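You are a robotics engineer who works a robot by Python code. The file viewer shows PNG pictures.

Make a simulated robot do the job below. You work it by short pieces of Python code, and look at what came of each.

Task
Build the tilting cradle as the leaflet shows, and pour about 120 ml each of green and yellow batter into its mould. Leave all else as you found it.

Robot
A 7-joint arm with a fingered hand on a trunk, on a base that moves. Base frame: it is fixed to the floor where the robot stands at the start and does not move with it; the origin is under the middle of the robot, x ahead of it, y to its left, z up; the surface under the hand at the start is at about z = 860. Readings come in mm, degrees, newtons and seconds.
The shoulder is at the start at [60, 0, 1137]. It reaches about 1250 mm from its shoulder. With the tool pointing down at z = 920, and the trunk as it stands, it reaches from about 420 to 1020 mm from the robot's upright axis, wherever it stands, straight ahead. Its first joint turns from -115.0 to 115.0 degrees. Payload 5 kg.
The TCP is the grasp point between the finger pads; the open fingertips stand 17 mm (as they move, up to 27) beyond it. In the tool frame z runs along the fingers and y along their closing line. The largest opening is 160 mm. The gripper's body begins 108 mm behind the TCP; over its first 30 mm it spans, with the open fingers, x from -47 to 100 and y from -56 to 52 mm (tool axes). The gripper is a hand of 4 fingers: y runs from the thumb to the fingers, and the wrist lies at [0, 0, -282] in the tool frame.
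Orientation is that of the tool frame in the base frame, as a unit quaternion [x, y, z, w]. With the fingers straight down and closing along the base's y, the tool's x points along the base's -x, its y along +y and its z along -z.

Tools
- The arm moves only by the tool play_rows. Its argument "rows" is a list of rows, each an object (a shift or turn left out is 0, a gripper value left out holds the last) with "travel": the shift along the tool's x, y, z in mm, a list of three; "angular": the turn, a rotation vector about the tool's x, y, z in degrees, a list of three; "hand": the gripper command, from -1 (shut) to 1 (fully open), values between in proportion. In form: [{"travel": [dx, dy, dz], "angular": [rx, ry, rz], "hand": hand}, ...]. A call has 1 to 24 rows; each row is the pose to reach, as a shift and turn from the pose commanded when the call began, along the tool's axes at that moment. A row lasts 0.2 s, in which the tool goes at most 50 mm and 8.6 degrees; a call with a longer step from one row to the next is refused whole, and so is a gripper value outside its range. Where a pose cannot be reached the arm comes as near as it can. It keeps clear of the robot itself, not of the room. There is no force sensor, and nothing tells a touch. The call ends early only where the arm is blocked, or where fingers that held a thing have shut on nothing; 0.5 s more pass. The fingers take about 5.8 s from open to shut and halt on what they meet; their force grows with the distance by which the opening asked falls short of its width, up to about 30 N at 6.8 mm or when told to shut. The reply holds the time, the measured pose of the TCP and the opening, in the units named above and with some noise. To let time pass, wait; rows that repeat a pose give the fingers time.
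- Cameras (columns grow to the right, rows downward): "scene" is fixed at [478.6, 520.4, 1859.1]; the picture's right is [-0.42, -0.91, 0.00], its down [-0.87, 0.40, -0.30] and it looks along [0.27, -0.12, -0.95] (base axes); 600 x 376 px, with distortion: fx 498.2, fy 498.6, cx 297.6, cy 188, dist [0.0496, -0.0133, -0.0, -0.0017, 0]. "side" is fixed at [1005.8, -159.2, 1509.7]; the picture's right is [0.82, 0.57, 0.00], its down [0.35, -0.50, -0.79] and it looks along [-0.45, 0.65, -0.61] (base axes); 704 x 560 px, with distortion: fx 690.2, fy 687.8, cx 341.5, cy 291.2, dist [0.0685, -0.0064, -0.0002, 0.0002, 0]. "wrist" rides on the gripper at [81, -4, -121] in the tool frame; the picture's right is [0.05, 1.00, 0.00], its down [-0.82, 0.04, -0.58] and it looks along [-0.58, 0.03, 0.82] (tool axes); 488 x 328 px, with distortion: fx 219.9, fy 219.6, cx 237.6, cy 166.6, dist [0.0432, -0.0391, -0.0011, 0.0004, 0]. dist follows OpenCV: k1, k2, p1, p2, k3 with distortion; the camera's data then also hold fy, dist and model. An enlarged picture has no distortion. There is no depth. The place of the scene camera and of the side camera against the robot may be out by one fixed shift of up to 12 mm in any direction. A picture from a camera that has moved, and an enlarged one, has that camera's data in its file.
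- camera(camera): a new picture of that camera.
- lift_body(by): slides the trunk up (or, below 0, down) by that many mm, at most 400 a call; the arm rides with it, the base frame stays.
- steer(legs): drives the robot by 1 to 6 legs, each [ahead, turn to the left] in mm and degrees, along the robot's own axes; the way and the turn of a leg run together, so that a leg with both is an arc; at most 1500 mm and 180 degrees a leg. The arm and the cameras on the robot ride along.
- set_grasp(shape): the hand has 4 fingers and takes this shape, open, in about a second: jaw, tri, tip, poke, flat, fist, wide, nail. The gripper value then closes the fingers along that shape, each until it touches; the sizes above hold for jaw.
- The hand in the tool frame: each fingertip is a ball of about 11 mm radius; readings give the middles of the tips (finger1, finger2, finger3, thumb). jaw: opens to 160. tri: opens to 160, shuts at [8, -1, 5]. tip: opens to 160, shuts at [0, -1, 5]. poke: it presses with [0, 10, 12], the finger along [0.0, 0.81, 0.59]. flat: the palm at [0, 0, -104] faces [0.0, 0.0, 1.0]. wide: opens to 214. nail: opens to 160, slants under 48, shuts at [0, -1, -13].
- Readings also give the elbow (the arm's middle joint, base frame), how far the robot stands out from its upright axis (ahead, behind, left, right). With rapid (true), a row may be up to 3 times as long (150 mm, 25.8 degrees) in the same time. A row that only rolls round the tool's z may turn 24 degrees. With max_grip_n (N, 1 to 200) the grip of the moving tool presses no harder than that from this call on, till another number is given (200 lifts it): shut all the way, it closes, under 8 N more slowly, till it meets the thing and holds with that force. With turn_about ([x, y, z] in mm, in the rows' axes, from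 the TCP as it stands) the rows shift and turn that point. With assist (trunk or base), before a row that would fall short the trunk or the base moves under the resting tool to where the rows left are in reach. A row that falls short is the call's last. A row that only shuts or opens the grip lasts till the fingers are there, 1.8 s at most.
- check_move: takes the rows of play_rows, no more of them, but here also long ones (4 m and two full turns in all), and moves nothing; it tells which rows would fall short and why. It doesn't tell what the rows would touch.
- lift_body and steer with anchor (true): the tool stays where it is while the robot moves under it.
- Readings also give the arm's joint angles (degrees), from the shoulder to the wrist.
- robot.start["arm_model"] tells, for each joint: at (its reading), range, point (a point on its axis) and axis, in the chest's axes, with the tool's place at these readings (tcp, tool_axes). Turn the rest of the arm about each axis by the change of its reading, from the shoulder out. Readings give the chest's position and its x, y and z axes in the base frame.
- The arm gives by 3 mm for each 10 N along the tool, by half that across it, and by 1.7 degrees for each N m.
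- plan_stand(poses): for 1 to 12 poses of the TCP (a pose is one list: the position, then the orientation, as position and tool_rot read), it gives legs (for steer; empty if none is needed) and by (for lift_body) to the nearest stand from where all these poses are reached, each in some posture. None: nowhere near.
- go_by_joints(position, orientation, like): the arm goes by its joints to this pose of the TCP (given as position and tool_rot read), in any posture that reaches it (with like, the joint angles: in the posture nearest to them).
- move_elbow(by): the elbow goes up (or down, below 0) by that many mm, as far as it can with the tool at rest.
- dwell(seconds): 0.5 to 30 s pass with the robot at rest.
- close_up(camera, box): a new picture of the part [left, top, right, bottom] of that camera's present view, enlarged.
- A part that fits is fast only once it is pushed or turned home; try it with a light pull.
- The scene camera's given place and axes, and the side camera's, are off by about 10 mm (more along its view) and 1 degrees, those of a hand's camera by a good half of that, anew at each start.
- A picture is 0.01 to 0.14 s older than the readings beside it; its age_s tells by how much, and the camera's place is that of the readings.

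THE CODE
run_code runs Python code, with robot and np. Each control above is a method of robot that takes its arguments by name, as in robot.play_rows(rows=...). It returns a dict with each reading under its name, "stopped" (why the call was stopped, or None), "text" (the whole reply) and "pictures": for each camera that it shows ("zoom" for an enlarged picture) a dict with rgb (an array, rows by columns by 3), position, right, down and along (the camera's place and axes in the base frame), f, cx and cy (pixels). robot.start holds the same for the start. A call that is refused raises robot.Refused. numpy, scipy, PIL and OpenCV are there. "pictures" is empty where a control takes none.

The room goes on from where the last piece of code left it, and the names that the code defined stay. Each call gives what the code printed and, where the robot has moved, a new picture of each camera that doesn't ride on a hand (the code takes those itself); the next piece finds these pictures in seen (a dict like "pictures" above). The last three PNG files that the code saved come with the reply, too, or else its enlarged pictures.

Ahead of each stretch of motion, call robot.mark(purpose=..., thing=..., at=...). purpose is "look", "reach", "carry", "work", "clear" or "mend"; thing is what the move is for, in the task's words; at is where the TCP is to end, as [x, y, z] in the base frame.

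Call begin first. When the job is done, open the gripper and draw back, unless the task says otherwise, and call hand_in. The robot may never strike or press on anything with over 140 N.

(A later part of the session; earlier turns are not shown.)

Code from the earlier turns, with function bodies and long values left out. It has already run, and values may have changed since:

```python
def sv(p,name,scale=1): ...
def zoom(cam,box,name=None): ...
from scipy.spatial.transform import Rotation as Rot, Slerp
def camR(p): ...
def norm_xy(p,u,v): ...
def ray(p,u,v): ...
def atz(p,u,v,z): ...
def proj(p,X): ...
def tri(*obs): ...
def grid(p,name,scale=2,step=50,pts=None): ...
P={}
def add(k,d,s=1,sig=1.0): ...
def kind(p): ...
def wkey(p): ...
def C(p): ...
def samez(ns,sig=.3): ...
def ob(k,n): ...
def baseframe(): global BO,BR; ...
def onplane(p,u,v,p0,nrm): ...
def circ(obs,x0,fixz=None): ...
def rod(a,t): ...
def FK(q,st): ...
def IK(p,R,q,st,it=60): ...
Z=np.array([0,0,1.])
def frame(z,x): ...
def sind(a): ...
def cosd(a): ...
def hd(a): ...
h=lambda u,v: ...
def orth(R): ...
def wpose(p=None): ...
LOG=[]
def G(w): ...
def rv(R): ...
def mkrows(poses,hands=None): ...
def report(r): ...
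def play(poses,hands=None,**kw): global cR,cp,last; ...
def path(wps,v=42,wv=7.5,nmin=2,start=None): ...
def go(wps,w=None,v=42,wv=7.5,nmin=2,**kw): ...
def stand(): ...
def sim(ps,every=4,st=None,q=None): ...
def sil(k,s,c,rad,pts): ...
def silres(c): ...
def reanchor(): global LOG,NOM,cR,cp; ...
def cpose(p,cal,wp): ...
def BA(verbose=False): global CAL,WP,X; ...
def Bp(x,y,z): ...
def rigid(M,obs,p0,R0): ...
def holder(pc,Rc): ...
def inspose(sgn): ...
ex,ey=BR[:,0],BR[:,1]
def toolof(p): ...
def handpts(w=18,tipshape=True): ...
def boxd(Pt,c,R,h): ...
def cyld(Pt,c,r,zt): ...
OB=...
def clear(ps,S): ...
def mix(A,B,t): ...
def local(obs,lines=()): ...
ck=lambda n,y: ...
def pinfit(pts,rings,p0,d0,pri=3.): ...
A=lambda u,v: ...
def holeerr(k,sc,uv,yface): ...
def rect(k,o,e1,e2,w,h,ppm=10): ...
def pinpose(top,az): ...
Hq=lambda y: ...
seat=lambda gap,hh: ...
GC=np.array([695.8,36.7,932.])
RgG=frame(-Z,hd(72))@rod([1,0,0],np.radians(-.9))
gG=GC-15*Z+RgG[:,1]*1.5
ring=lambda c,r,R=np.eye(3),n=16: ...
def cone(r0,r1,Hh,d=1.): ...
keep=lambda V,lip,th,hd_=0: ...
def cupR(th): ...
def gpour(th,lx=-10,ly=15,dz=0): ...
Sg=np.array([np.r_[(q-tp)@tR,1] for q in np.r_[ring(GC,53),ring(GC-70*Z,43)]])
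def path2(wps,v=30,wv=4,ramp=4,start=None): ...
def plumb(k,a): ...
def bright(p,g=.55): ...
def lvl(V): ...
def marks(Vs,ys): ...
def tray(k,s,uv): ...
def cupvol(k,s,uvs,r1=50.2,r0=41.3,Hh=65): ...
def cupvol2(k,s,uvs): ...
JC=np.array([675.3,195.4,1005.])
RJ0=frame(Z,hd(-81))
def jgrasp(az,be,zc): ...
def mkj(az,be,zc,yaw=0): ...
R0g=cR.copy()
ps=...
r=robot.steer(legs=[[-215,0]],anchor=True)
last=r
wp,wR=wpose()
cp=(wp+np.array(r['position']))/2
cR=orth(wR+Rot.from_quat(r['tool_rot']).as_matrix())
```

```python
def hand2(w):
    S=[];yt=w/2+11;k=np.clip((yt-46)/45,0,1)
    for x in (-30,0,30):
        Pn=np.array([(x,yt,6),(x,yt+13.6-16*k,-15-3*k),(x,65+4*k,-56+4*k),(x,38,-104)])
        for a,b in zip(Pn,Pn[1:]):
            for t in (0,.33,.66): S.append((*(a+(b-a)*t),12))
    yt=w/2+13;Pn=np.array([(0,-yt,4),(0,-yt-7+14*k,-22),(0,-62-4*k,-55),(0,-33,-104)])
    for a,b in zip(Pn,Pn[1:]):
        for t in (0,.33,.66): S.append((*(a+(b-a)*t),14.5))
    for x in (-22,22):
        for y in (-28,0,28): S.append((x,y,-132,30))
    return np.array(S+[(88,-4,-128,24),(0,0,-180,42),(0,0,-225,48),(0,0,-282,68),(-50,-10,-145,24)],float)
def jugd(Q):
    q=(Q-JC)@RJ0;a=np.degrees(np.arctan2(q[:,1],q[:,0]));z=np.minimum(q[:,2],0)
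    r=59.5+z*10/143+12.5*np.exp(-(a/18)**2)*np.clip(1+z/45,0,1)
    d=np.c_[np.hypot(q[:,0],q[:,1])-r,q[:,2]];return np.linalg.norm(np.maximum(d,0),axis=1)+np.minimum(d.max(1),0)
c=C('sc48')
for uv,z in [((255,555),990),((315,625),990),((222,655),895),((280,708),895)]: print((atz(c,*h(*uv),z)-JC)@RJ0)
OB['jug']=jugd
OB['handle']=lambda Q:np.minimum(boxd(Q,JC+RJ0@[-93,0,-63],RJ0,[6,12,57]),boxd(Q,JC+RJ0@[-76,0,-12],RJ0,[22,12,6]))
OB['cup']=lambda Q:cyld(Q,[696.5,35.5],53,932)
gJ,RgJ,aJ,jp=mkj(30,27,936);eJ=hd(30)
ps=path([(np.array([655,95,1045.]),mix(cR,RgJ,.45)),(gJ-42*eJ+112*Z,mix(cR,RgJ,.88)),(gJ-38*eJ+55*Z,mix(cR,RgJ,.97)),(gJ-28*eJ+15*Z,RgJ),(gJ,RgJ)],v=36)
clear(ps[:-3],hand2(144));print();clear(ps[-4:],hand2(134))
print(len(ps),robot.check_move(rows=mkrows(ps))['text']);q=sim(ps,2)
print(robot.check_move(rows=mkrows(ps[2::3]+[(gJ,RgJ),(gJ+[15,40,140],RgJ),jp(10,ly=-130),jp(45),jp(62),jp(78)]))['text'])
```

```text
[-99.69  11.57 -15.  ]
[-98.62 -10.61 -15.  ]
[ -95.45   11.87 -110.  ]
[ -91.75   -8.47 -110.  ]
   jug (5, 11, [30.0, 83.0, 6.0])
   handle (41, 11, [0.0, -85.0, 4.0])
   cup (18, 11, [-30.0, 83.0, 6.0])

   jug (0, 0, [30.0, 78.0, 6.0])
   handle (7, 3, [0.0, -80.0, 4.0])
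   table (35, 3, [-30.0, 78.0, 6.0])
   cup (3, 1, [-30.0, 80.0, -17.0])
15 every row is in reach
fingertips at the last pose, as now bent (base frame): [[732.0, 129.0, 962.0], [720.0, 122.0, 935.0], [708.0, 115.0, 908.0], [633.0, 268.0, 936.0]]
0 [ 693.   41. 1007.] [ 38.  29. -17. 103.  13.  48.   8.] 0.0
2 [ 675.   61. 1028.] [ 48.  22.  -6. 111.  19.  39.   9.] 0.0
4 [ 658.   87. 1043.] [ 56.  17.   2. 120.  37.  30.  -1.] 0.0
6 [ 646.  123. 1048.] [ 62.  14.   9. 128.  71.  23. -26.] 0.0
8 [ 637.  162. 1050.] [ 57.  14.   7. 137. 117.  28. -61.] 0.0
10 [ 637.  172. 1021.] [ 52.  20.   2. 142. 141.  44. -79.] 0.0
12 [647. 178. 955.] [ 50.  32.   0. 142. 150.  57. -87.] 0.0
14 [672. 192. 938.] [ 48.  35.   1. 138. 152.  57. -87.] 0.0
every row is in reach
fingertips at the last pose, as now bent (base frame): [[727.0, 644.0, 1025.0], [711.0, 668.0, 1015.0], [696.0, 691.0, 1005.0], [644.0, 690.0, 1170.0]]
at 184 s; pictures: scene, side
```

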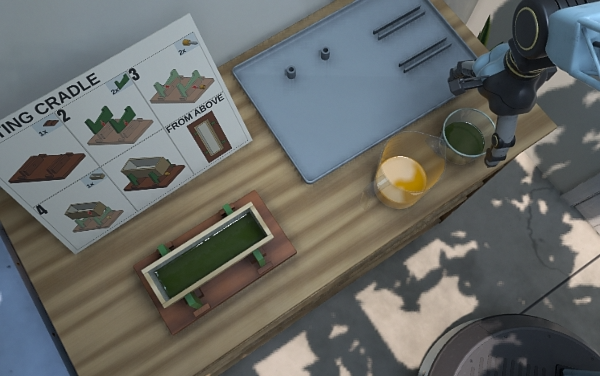

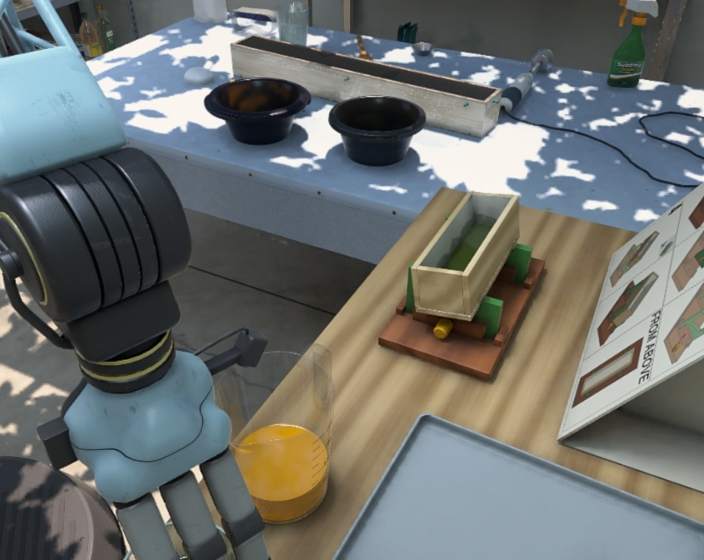

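```python
def cupd(Q):
    q=Q-[696.5,35.5,932];d=np.c_[np.hypot(q[:,0],q[:,1])-(53+np.minimum(q[:,2],0)/7),q[:,2]];return np.linalg.norm(np.maximum(d,0),axis=1)+np.minimum(d.max(1),0)
OB['cup']=cupd
def jpose(az,be,zc,back=0,lat=0):
    g,R=jgrasp(az,be,zc);return g-back*hd(az)+lat*R[:,1],R
def minc(pose,S):
    Q=S[:,:3]@pose[1].T+pose[0];return [ (OB[k](Q)-S[:,3]).min() for k in ('jug','handle','cup','table')]
res=[]
for w_ in (124,128,132):
  S=hand2(w_)
  for az in (22,25,28,31):
    for be in (22,27,32):
      for zc in (916,924,932,940):
        res.append((min(minc(jpose(az,be,zc),S)),w_,az,be,zc))
res.sort(reverse=True);print(np.array(res[:8]))
S=hand2(130)
for back in (15,30,50,75,100):
    res=[]
    for az in (10,15,20,25,28):
      for be in (27,32,38,44,50,56):
        for zc in (924,932,940,960):
          for lat in (-6,-3,0,3):
            ps_=jpose(az,be,zc,back,lat)
            if np.linalg.norm(ps_[0]-282*ps_[1][:,2]-[36,43,1137])>378: res.append((min(minc(ps_,S)),az,be,zc,lat))
    res.sort(reverse=True);print(back,np.array(res[:4]).tolist())
```

```text
[[  9.01 132.    31.    22.   916.  ]
 [  7.83 128.    31.    22.   916.  ]
 [  7.77 132.    31.    22.   924.  ]
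 [  7.52 132.    31.    27.   916.  ]
 [  7.43 128.    31.    27.   916.  ]
 [  7.27 128.    31.    22.   924.  ]
 [  6.09 128.    28.    22.   924.  ]
 [  6.09 128.    28.    22.   916.  ]]
15 [[9.442055613055892, 28.0, 32.0, 924.0, 0.0], [9.442055613055864, 25.0, 32.0, 924.0, 0.0], [9.328393282521432, 28.0, 27.0, 924.0, 0.0], [9.328393282521375, 25.0, 27.0, 924.0, 0.0]]
30 [[11.821454411847498, 15.0, 27.0, 924.0, 3.0], [11.799605714569168, 15.0, 32.0, 924.0, 3.0], [11.770528238364165, 15.0, 38.0, 924.0, 3.0], [11.738650251546424, 15.0, 44.0, 924.0, 3.0]]
50 [[18.257658629266203, 15.0, 38.0, 924.0, 3.0], [18.257658629266203, 10.0, 38.0, 924.0, 3.0], [17.698218069825643, 15.0, 38.0, 932.0, 3.0], [17.698218069825643, 10.0, 38.0, 932.0, 3.0]]
75 [[27.94558472468249, 10.0, 50.0, 924.0, 3.0], [27.386144165241937, 10.0, 50.0, 932.0, 3.0], [27.161627941932792, 10.0, 56.0, 924.0, 3.0], [26.826703605801384, 15.0, 50.0, 940.0, 3.0]]
100 [[41.854435770864285, 10.0, 56.0, 932.0, 3.0], [41.294995211423725, 10.0, 56.0, 940.0, 3.0], [40.7653268954053, 20.0, 50.0, 960.0, 3.0], [39.87719663416676, 10.0, 56.0, 960.0, 3.0]]
at 184 s; pictures: none, as the robot has not moved
```

```python
gJ,RgJ,aJ,jp=mkj(30,26,922)
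A1=jpose(10,60,972,100,3)
ps=path([(np.array([630,70,1012.]),mix(cR,A1[1],.4)),(np.array([585,140,1000.]),mix(cR,A1[1],.85)),A1,jpose(10,50,934,75,3),jpose(15,39,924,50,3),jpose(22,32,922,25,1),(gJ,RgJ)],v=36,wv=6.5)
for i,p_ in enumerate(ps): print(i,p_[0].round(),np.round(minc(p_,hand2(131))),round(np.linalg.norm(p_[0]-282*p_[1][:,2]-[36,43,1137])))
print(len(ps),robot.check_move(rows=mkrows(ps))['text']);q=sim(ps,3)
```

```text
0 [ 690.   39. 1003.] [ 68. 165.  57. 121.] 663
1 [ 676.   44. 1007.] [ 64. 163.  59. 123.] 641
2 [ 659.   51. 1010.] [ 60. 153.  61. 124.] 614
3 [ 644.   60. 1011.] [ 55. 144.  62. 125.] 587
4 [ 631.   69. 1012.] [ 51. 134.  62. 126.] 561
5 [ 619.   80. 1012.] [ 47. 124.  60. 125.] 536
6 [ 609.   94. 1010.] [ 43. 113.  58. 124.] 512
7 [ 600.  109. 1007.] [ 41. 102.  58. 122.] 489
8 [ 591.  125. 1004.] [ 41.  92.  61. 117.] 467
9 [584. 143. 999.] [ 43.  84.  64. 109.] 447
10 [576. 168. 985.] [39. 79. 66. 93.] 429
11 [580. 176. 962.] [35. 71. 53. 68.] 409
12 [599. 178. 938.] [28. 52. 32. 40.] 399
13 [612. 178. 931.] [22. 43. 23. 31.] 390
14 [626. 178. 927.] [18. 34. 18. 26.] 386
15 [642. 181. 925.] [13. 25. 13. 23.] 394
16 [657. 185. 924.] [11. 16.  9. 21.] 408
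17 [667. 190. 924.] [ 8. 11. 12. 21.] 420
18 [672. 192. 924.] [ 6.  8. 13. 21.] 426
19 every row is in reach
fingertips at the last pose, as now bent (base frame): [[731.0, 129.0, 948.0], [720.0, 122.0, 921.0], [708.0, 115.0, 894.0], [633.0, 268.0, 922.0]]
0 [ 690.   39. 1003.] [ 37.  29. -18. 103.  12.  48.  10.] 0.0
3 [ 644.   60. 1011.] [ 46.  21.  -7. 115.  12.  36.  26.] 0.0
6 [ 609.   94. 1010.] [ 46.  15.  -2. 126.  18.  23.  40.] 0.0
9 [584. 143. 999.] [ 39.  12.  -3. 135.  23.   7.  58.] 0.0
12 [599. 178. 938.] [ 46.  22.  12. 142.  17. -25.  76.] 0.0
15 [642. 181. 925.] [ 48.  32.   6. 142. -11. -50.  87.] 0.0
18 [672. 192. 924.] [ 50.  38.   2. 138. -28. -60.  91.] 0.0
at 184 s; pictures: scene, side
```

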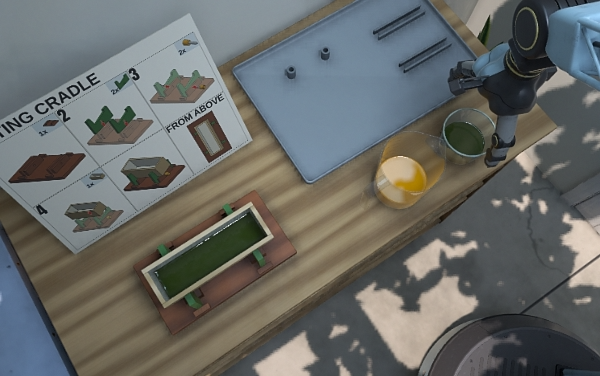

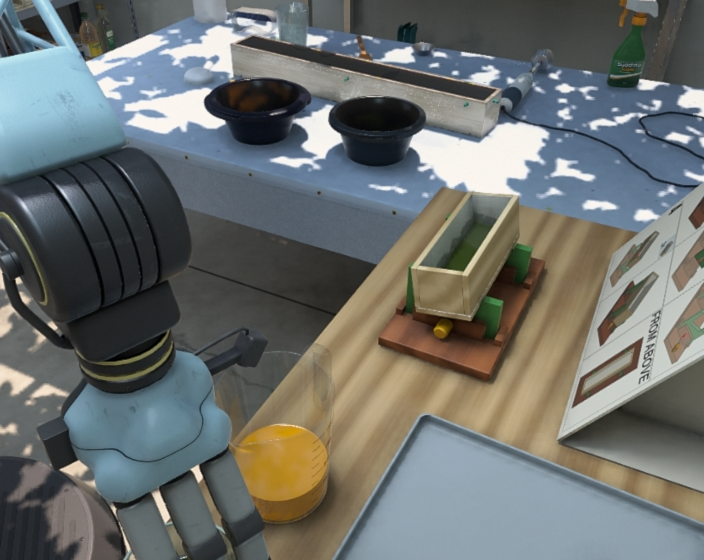

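```python
robot.mark(purpose='reach',thing='jug of yellow batter',at=gJ.tolist())
play(ps[:15],[G(132)]*15);rest=ps[15:]
P['w49']=robot.camera(camera='wrist')['pictures']['wrist'];grid(P['w49'],'z1',2,pts=proj(C('w49'),np.r_[ring(JC,59.5),ring(JC-103*Z,50)]))
P['sd49']=zoom('side',[195,400,360,532]);grid(P['sd49'],'z2',2)
```

```text
t 188.8 stop None cmd [625.87 177.63 926.89] read-cmd [-0.07 -0.63  1.11] [-0.19  0.18 -0.12] cam-cmd [-0.62  1.15  1.46] [-0.2   0.13 -0.  ]
  w 132.2 tips [[30.1, 77.1, 7.1], [-0.4, 76.7, 7.1], [-30.2, 76.7, 7.7], [0.4, -79.2, 3.9]] q [49.4, 29.2, 10.9, 143.2, -0.4, -42.9, 83.2] chest z 1136.6
at 189 s; pictures: scene, side, z1.png, z2.png
```

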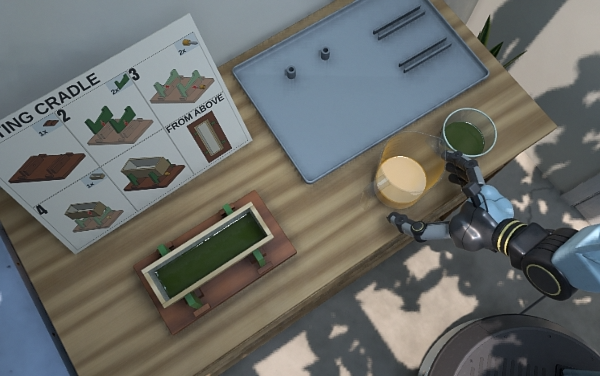

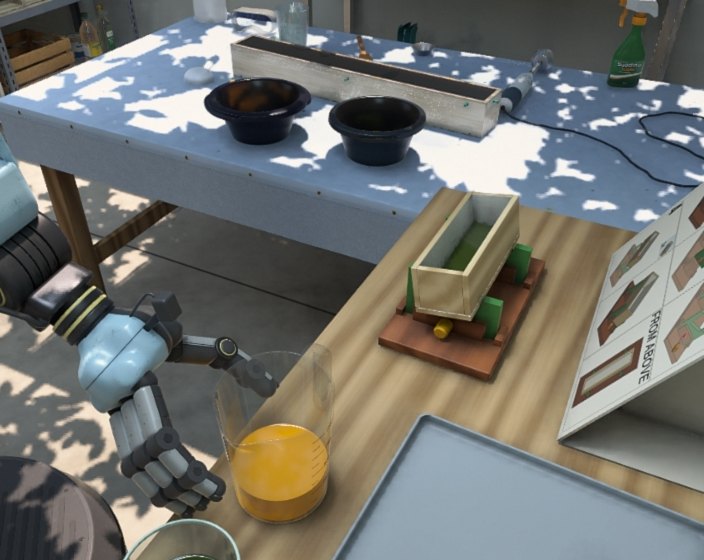

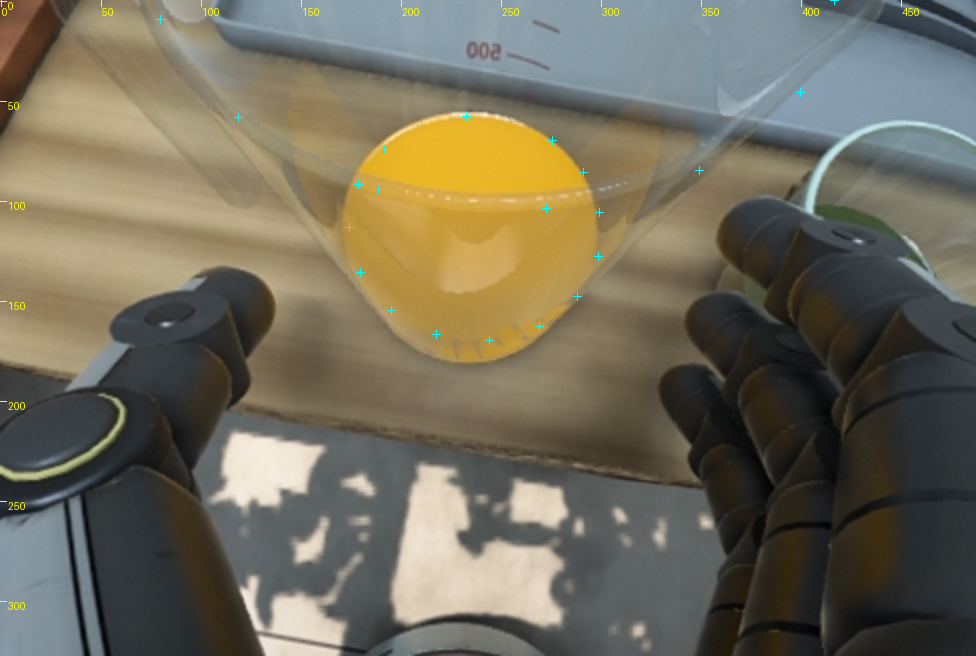

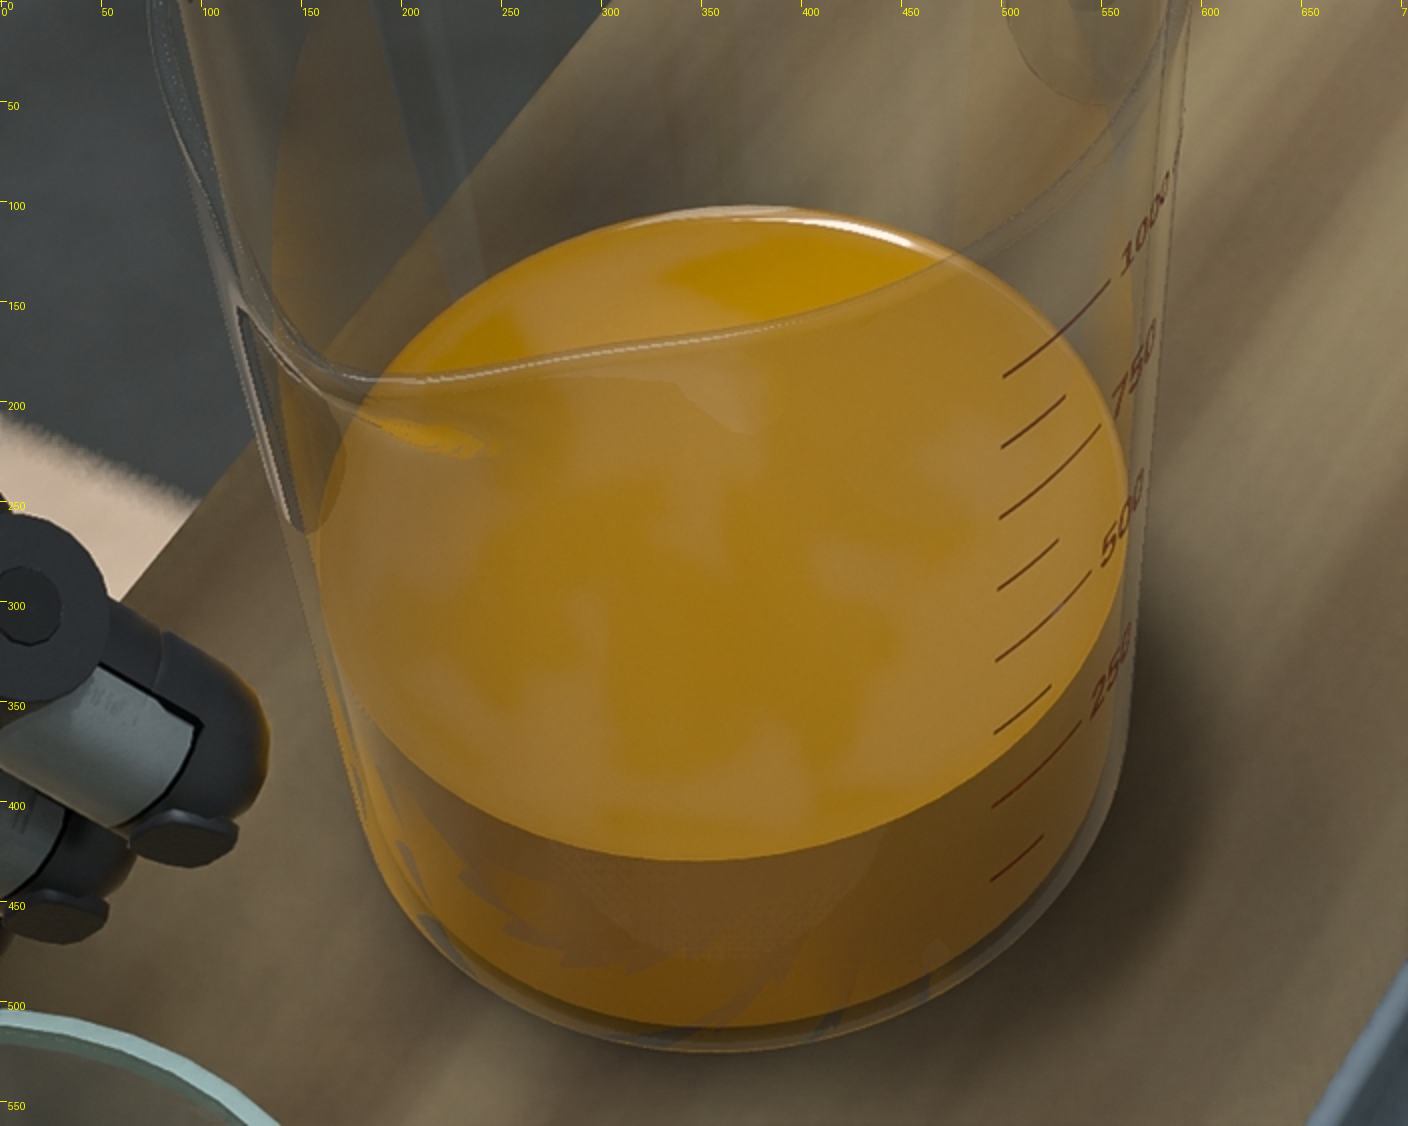

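```python
sh=-1.2*RgJ[:,1]+1.5*hd(30)-.8*Z;gJ2=gJ+sh
play([((cp+rest[0][0])/2,mix(cR,rest[0][1],.5))]+[(p+sh,R) for p,R in rest])
P['w50']=robot.camera(camera='wrist')['pictures']['wrist'];P['w50a']=zoom('wrist',[130,80,350,228])
play([(cp,cR)],[-1],max_grip_n=20)
P['w51']=robot.camera(camera='wrist')['pictures']['wrist'];grid(P['w51'],'z1',2,pts=proj(C('w51'),np.r_[ring(JC,59.5),ring(JC-103*Z,50)]))
P['sd51']=zoom('side',[160,330,410,530]);grid(P['sd51'],'z2',2)
P['sc51']=zoom('scene',[350,105,515,215]);grid(P['sc51'],'z3',2)
```

```text
t 190.3 stop None cmd [672.61 194.08 923.39] read-cmd [-0.41 -0.58 -1.29] [-0.23 -0.08 -0.08] cam-cmd [-0.33 -0.52 -0.21] [-0.17 -0.15  0.02]
  w 132.2 tips [[30.1, 77.1, 7.1], [-0.4, 76.7, 7.1], [-30.2, 76.7, 7.7], [0.4, -79.2, 3.9]] q [58.3, 38.9, 11.9, 137.9, -25.9, -57.2, 84.2] chest z 1136.6
t 192.9 stop None cmd [672.61 194.08 923.39] read-cmd [ 0.09 -0.98 -1.49] [-0.12  0.04  0.15] cam-cmd [-0.93 -0.96 -2.54] [-0.13 -0.1   0.16]
  w 100.2 tips [[29.2, 61.3, 5.2], [0.2, 62.4, 6.0], [-29.3, 59.8, 5.4], [0.0, -65.3, 3.8]] q [58.5, 38.9, 11.9, 137.8, -26.2, -57.2, 84.4] chest z 1136.6
at 193 s; pictures: scene, side, z1.png, z2.png, z3.png
```

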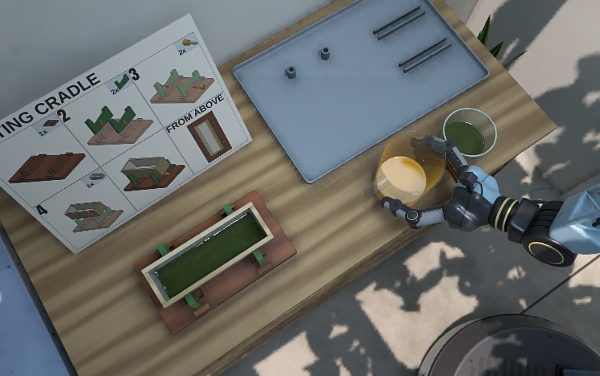

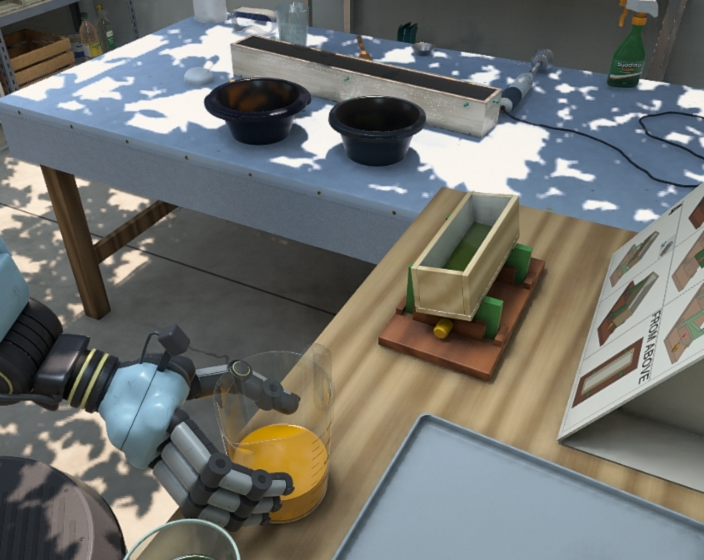

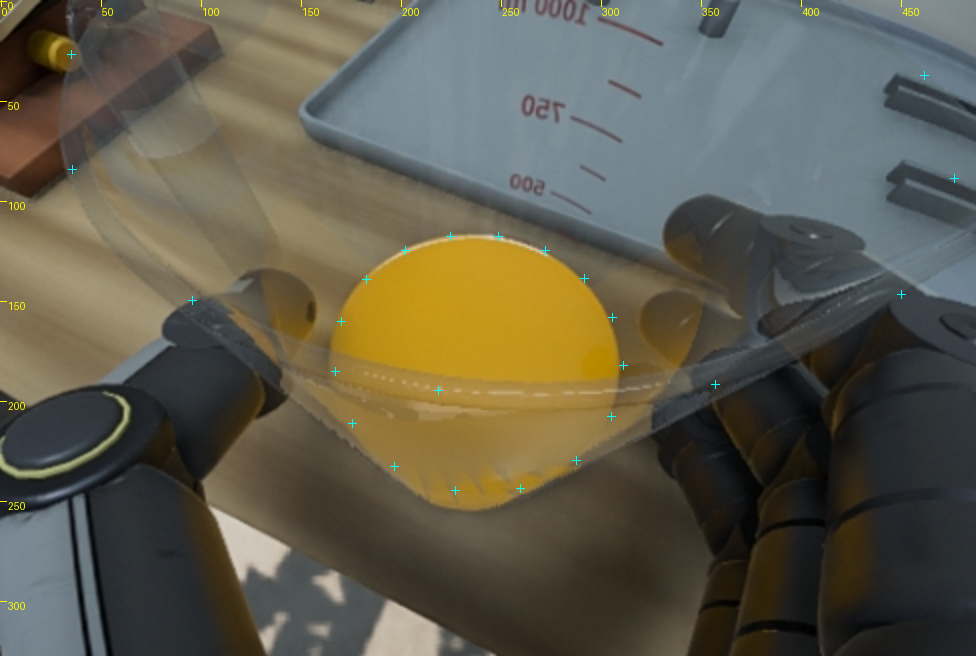

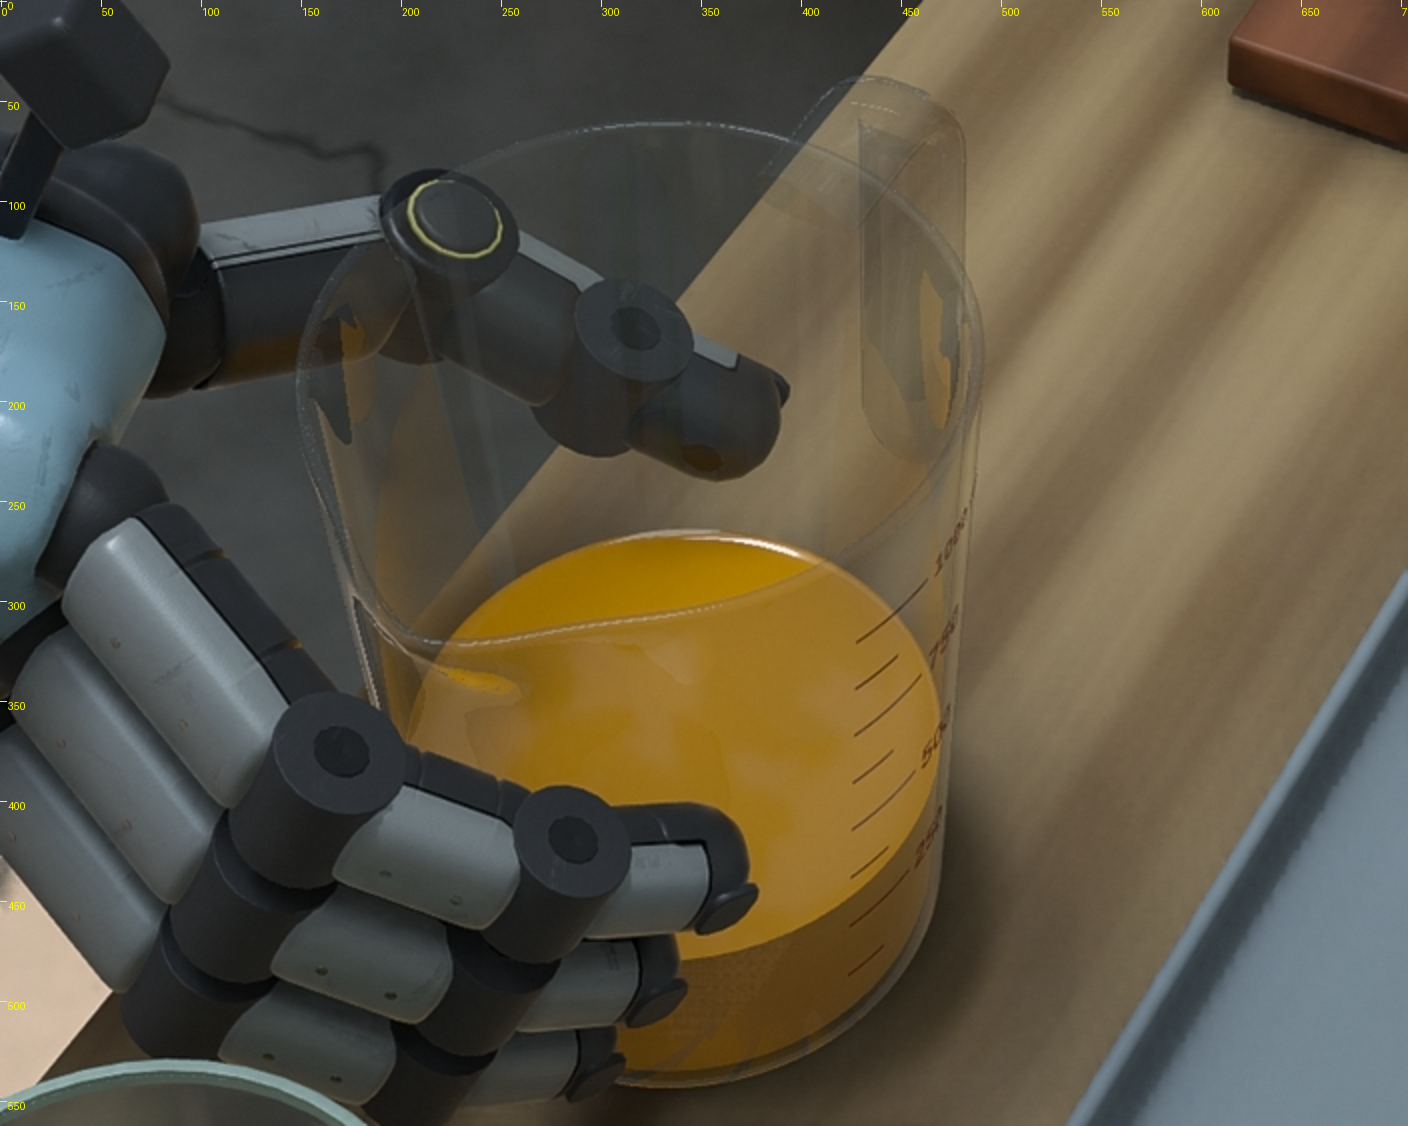

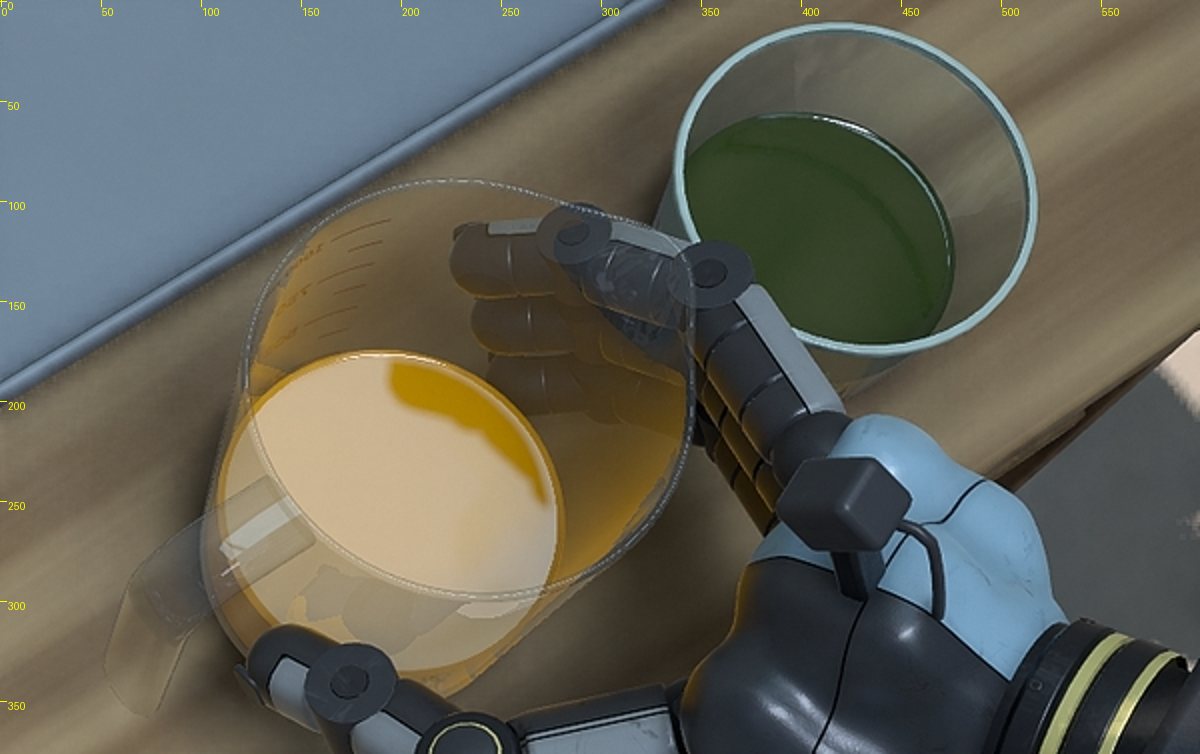

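```python
def conehit(o,d,r1,kk,far):
    A_=d[0]**2+d[1]**2-(kk*d[2])**2;B_=2*(o[0]*d[0]+o[1]*d[1]-(r1+kk*o[2])*kk*d[2]);C_=o[0]**2+o[1]**2-(r1+kk*o[2])**2
    t=np.sort(np.roots([A_,B_,C_]).real);return o+d*t[1 if far else 0]
c=C('sd49');JM={}
for V,uv,uv2 in [(1000,(1003,377),(536,165)),(875,(1001,448),(527,189)),(750,(999,519),(518,213)),(625,(997,590),(508,238)),(500,(996,661),(499,262))]:
    q,e_=tri((c,*h(*uv)),(C('sc48'),*h(*uv2)));JM[V]=(q-JC)@RJ0;print(V,JM[V],np.hypot(*JM[V][:2]).round(1),e_)
for V,uv in [(1000,(1003,377)),(500,(996,661)),(375,(994,733)),(250,(992,807)),(125,(990,881))]:
    o,d=ray(c,*h(*uv));print(V,conehit((o-JC)@RJ0,d@RJ0,58.5,9.3/143,False))
print(circ([('sd49',2,[(740,205),(1129,510),(705,861),(319,560),(993,763),(1010,292),(450,300),(440,785)]),('sc48',2,[(530,307),(728,500),(346,470),(545,673)])],[675,195,900,50]))
x,y,z=np.meshgrid(np.arange(-60,72,1.)+.5,np.arange(-60,60,1.)+.5,np.arange(-141,0,1.)+.5,indexing='ij')
a_=np.degrees(np.arctan2(y,x));m=np.hypot(x,y)<57.3+z*9.7/141+13*np.exp(-(a_/18)**2)*np.clip(1+z/45,0,1)**1.5
VJ=np.c_[x[m],y[m],z[m]];print([(zz,round((VJ[:,2]<zz).sum()/1e3)) for zz in (-124,-108,-103,-92,-77,-23)])
print([(t,round(keep(VJ,(70.3,0),t,2)),round(keep(VJ,(57.3,0),t,2))) for t in range(56,80,2)])
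tp,tR=toolof('w51');oJ=(JC-tp)@tR;RJt=tR.T@RJ0;aJ=oJ+RJt@[71,0,-1];BJ=RJ0.T@RgJ
def jp(th,lx=-10,ly=0,dz=0):
    Rj=frame(Z,-ey)@rod([0,1,0],np.radians(th));lip=Bp(lx,ly,0)
    lip[2]=1008+max(143*cosd(th)-22*sind(th),100*cosd(th)+8*sind(th))+dz
    return lip-Rj@BJ@aJ,Rj@BJ
Sj=np.array([np.r_[oJ+RJt@q,1] for q in np.r_[ring(np.zeros(3),60),ring(-143*Z,50),ring(-100*Z,53),[[-98,0,-120],[-98,0,0],[72,0,0]]]])
jug_,han_=OB.pop('jug'),OB.pop('handle')
ps=path2([(gJ2+[0,12,60],RgJ),(gJ2+[15,110,165],RgJ),jp(8,ly=-150,dz=12),jp(30,ly=-35,dz=6),jp(48,dz=3)],v=40,wv=5.5)
clear(ps+[jp(t) for t in range(50,80,4)],np.r_[hand2(102),Sj]);print(len(ps),robot.check_move(rows=mkrows(ps[1::2]+[jp(t) for t in (55,65,78)]))['text']);q=sim(ps+[jp(t) for t in range(50,80,4)])
```

```text
1000 [ 22.77  54.26 -23.18] 58.8 [0.0, 0.0]
875 [ 22.43  53.41 -36.23] 57.9 [0.0, 0.0]
750 [ 22.09  52.54 -49.62] 57.0 [0.0, 0.0]
625 [ 21.5   51.58 -63.67] 55.9 [0.1, 0.1]
500 [ 21.11  50.71 -77.81] 54.9 [0.0, 0.0]
1000 [ 20.55  52.94 -26.28]
500 [ 19.29  49.64 -80.6 ]
375 [ 18.99  48.74 -95.28]
250 [  18.65   47.78 -110.79]
125 [  18.31   46.8  -126.76]
(array([674.96, 195.65, 901.27,  50.9 ]), 0.41)
[(-124, 124), (-108, 246), (-103, 286), (-92, 374), (-77, 499), (-23, 993)]
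[(56, 351, 504), (58, 305, 458), (60, 263, 414), (62, 222, 371), (64, 185, 329), (66, 149, 289), (68, 117, 251), (70, 88, 214), (72, 63, 180), (74, 41, 148), (76, 23, 118), (78, 10, 90)]
   table (8, 0, [-51.0, 50.0, 31.0])
   ch1 (59, 13, [-59.0, 46.0, 13.0])
   ch2 (35, 29, [-30.0, 66.0, -55.0])
   mould (8, 24, [-30.0, 70.0, -16.0])
   cup (19, 0, [-30.0, 68.0, -41.0])
22 every row is in reach
fingertips at the last pose, as now bent (base frame): [[716.0, 659.0, 1043.0], [701.0, 682.0, 1032.0], [684.0, 706.0, 1024.0], [651.0, 699.0, 1147.0]]
0 [673. 195. 930.] [ 55.  37.   9. 138. -26. -57.  87.] 0.0
4 [ 677.  237. 1040.] [ 45.  22.   4. 138. -26. -45.  98.] 0.0
8 [ 691.  375. 1088.] [ 28.  21.   2. 130.  -8. -36.  97.] 0.0
12 [ 693.  532. 1086.] [ 13.  28.   1. 119.  10. -35.  93.] 0.0
16 [ 675.  662. 1090.] [  7.  36.   4. 111.  12. -46. 110.] 0.0
20 [ 670.  700. 1087.] [  4.  42.   3. 108.  10. -57. 127.] 0.0
24 [ 670.  700. 1083.] [  4.  45.   2. 108.   8. -65. 137.] 0.0
28 [ 671.  691. 1087.] [  4.  49.   2. 107.   9. -77. 151.] 0.0
29 [ 672.  688. 1087.] [  4.  50.   2. 107.  10. -80. 154.] 0.0
at 193 s; pictures: scene, side
```

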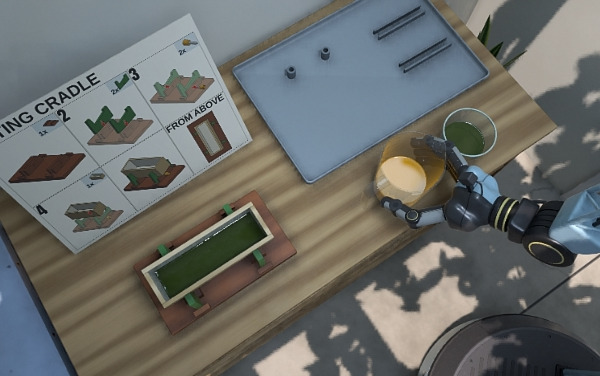

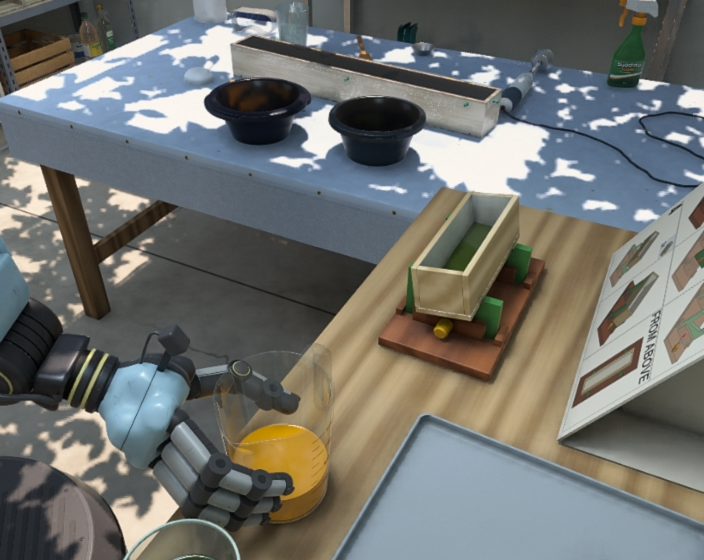

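```python
ps=path2([(gJ2+[0,12,60],RgJ),(gJ2+[15,110,168],RgJ),jp(8,ly=-150,dz=16),jp(30,ly=-35,dz=12),jp(48,dz=8)],v=40,wv=5.5);print(len(ps))
robot.mark(purpose='carry',thing='jug of yellow batter',at=ps[-1][0].tolist())
play(ps,max_grip_n=28)
def jpts(k):
    t,R=toolof(k);Q=np.r_[ring(np.zeros(3),59.5),ring(-143*Z,49.5),list(JM.values())];return (Q@RJt.T+oJ)@R.T+t
P['w52']=robot.camera(camera='wrist')['pictures']['wrist'];pl=plumb('w52',aJ);W=np.r_[jpts('w52'),pl];grid(P['w52'],'z1',2,pts=proj(C('w52'),W))
P['sd52']=zoom('side',[350,70,620,300]);grid(P['sd52'],'z2',2,pts=proj(C('sd52'),W))
P['sc52']=zoom('scene',[70,195,300,350]);grid(P['sc52'],'z3',2,pts=proj(C('sc52'),W))
```

```text
22
t 197.9 stop None cmd [ 669.88  700.48 1091.55] read-cmd [ 0.52 -1.18 -1.75] [ 0.09 -0.1   0.22] cam-cmd [ 1.3  -0.71  0.32] [-0.04 -0.2   0.22]
  w 98.1 tips [[29.2, 60.1, 5.9], [-0.1, 61.3, 6.2], [-31.1, 59.1, 6.4], [0.0, -65.3, 3.8]] q [27.3, 46.7, 32.6, 108.2, 8.1, -59.9, 106.9] chest z 1136.6
lip [ -8.49  -0.84 218.08] 1095.9134854523656
at 199 s; pictures: scene, side, z1.png, z2.png, z3.png
```

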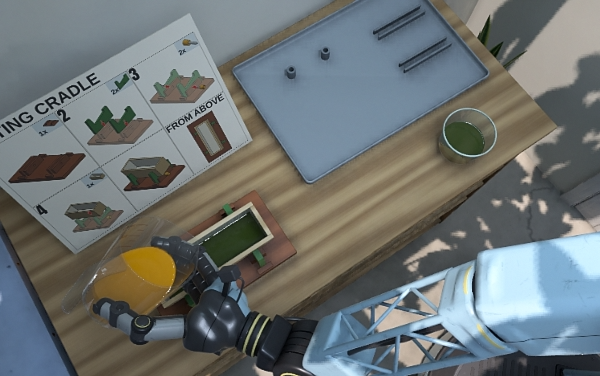

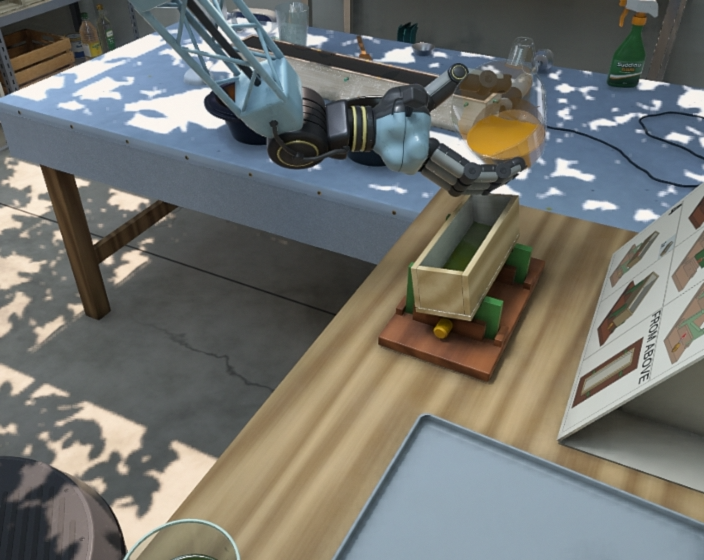

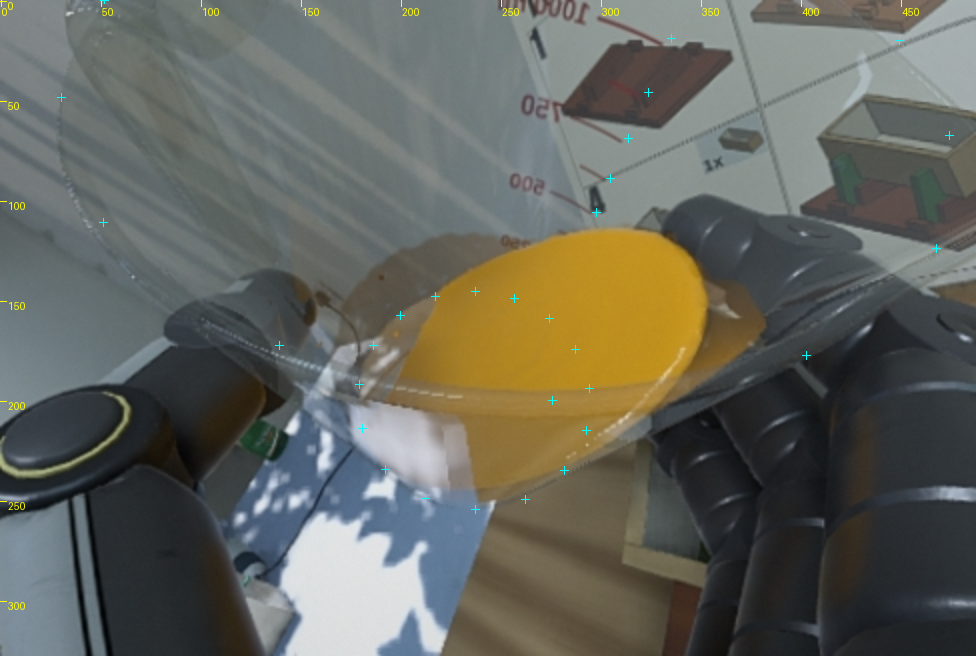

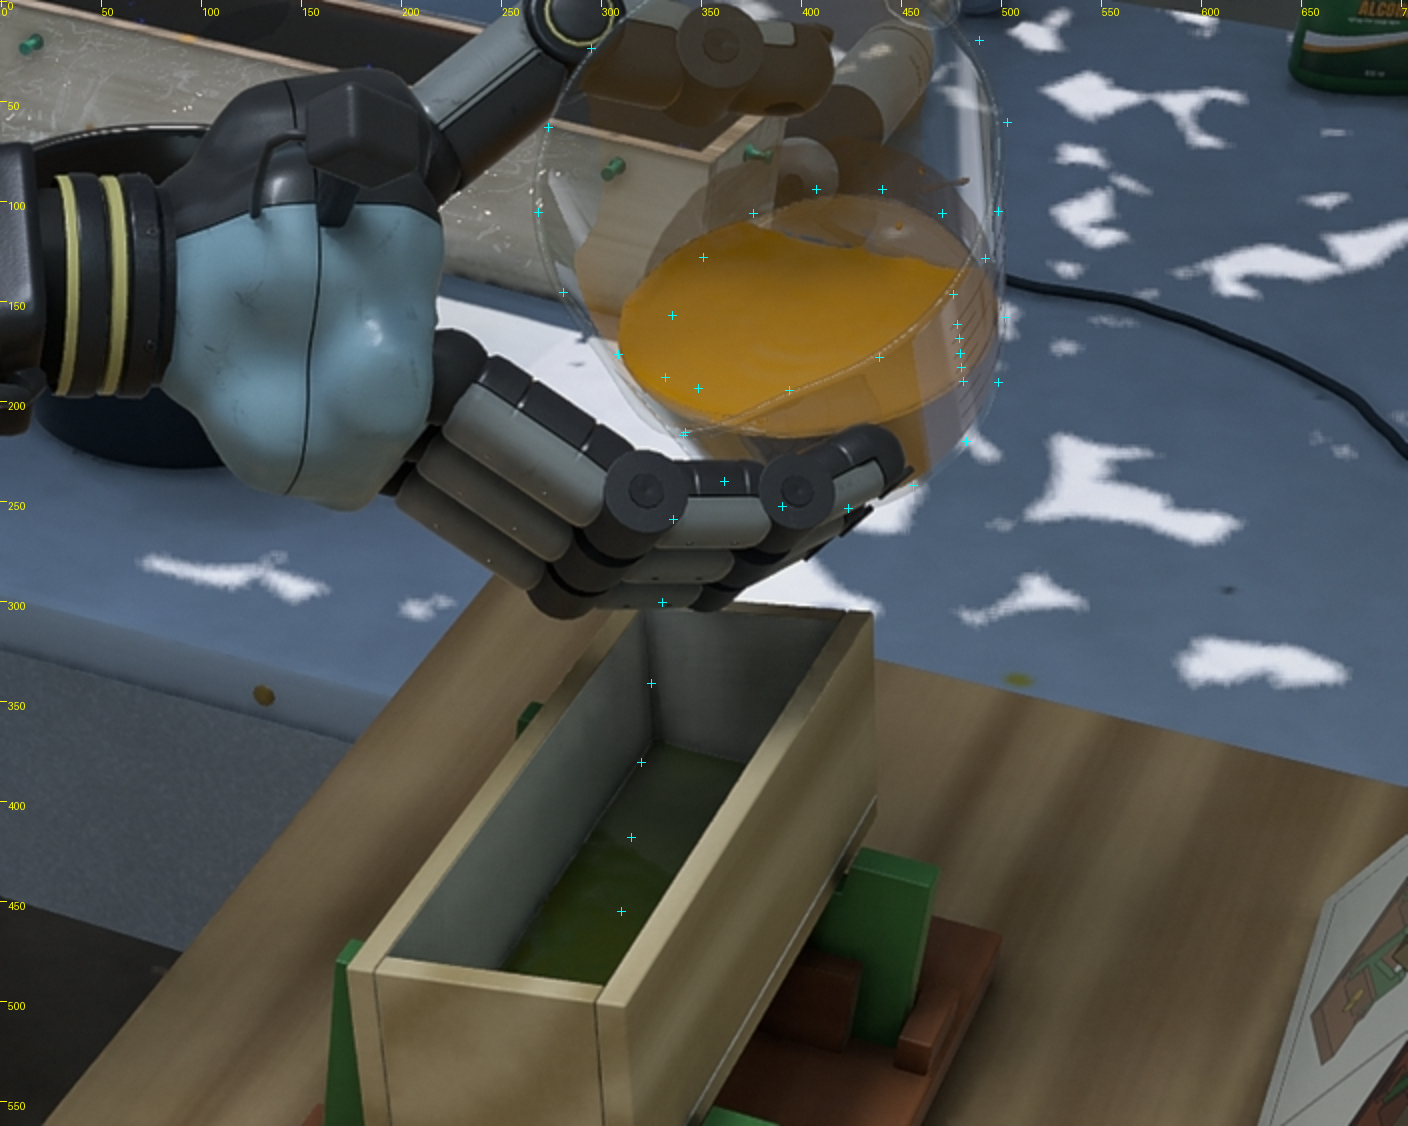

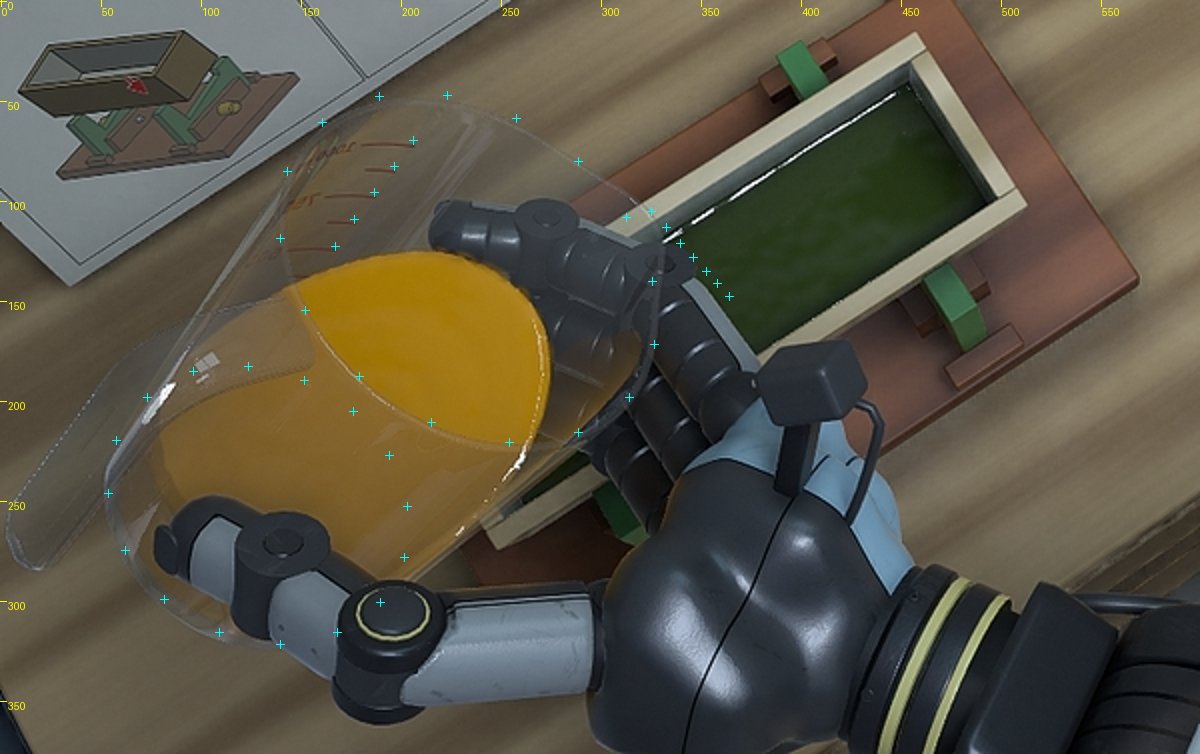

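```python
print(cp, last['text'][:800])
P['y0']=zoom('side',[330,60,620,290]); grid(bright(P['y0'],.8),'z1',1)
P['y0s']=robot.camera(camera='scene')['pictures']['scene']; grid(P['y0s'],'z2',2)
P['y0w']=robot.camera(camera='wrist')['pictures']['wrist']; grid(P['y0w'],'z3',2)
```

```text
[ 669.88  700.48 1091.55] t: 197.9
position: [670.4, 699.3, 1089.8]
tool_rot: [0.725, -0.021, 0.509, -0.464]
gripper_width: 98.1
shape: jaw
fingertips: [[29.2, 60.1, 5.9], [-0.1, 61.3, 6.2], [-31.1, 59.1, 6.4], [0.0, -65.3, 3.8]]
joint angles: [27.3, 46.7, 32.6, 108.2, 8.1, -59.9, 106.9]
elbow: [382.9, 219.6, 1450.5]
joints allow a turn about the tool's z of: [140.0, -360.0]
trunk travel left (down, up): [-492.0, 498.0]
robot x, y, heading: [-1.3, -3.9, 50.7]
stands out: [1001.0, 310.0, 350.0, 350.0]
chest position: [-2.5, -3.0, 1136.6]
chest axes: [[0.635, 0.7725, -0.0003], [-0.7725, 0.635, -0.0002], [0.0001, 0.0004, 1.0]]
at 200 s; pictures: z1.png, z2.png, z3.png
```

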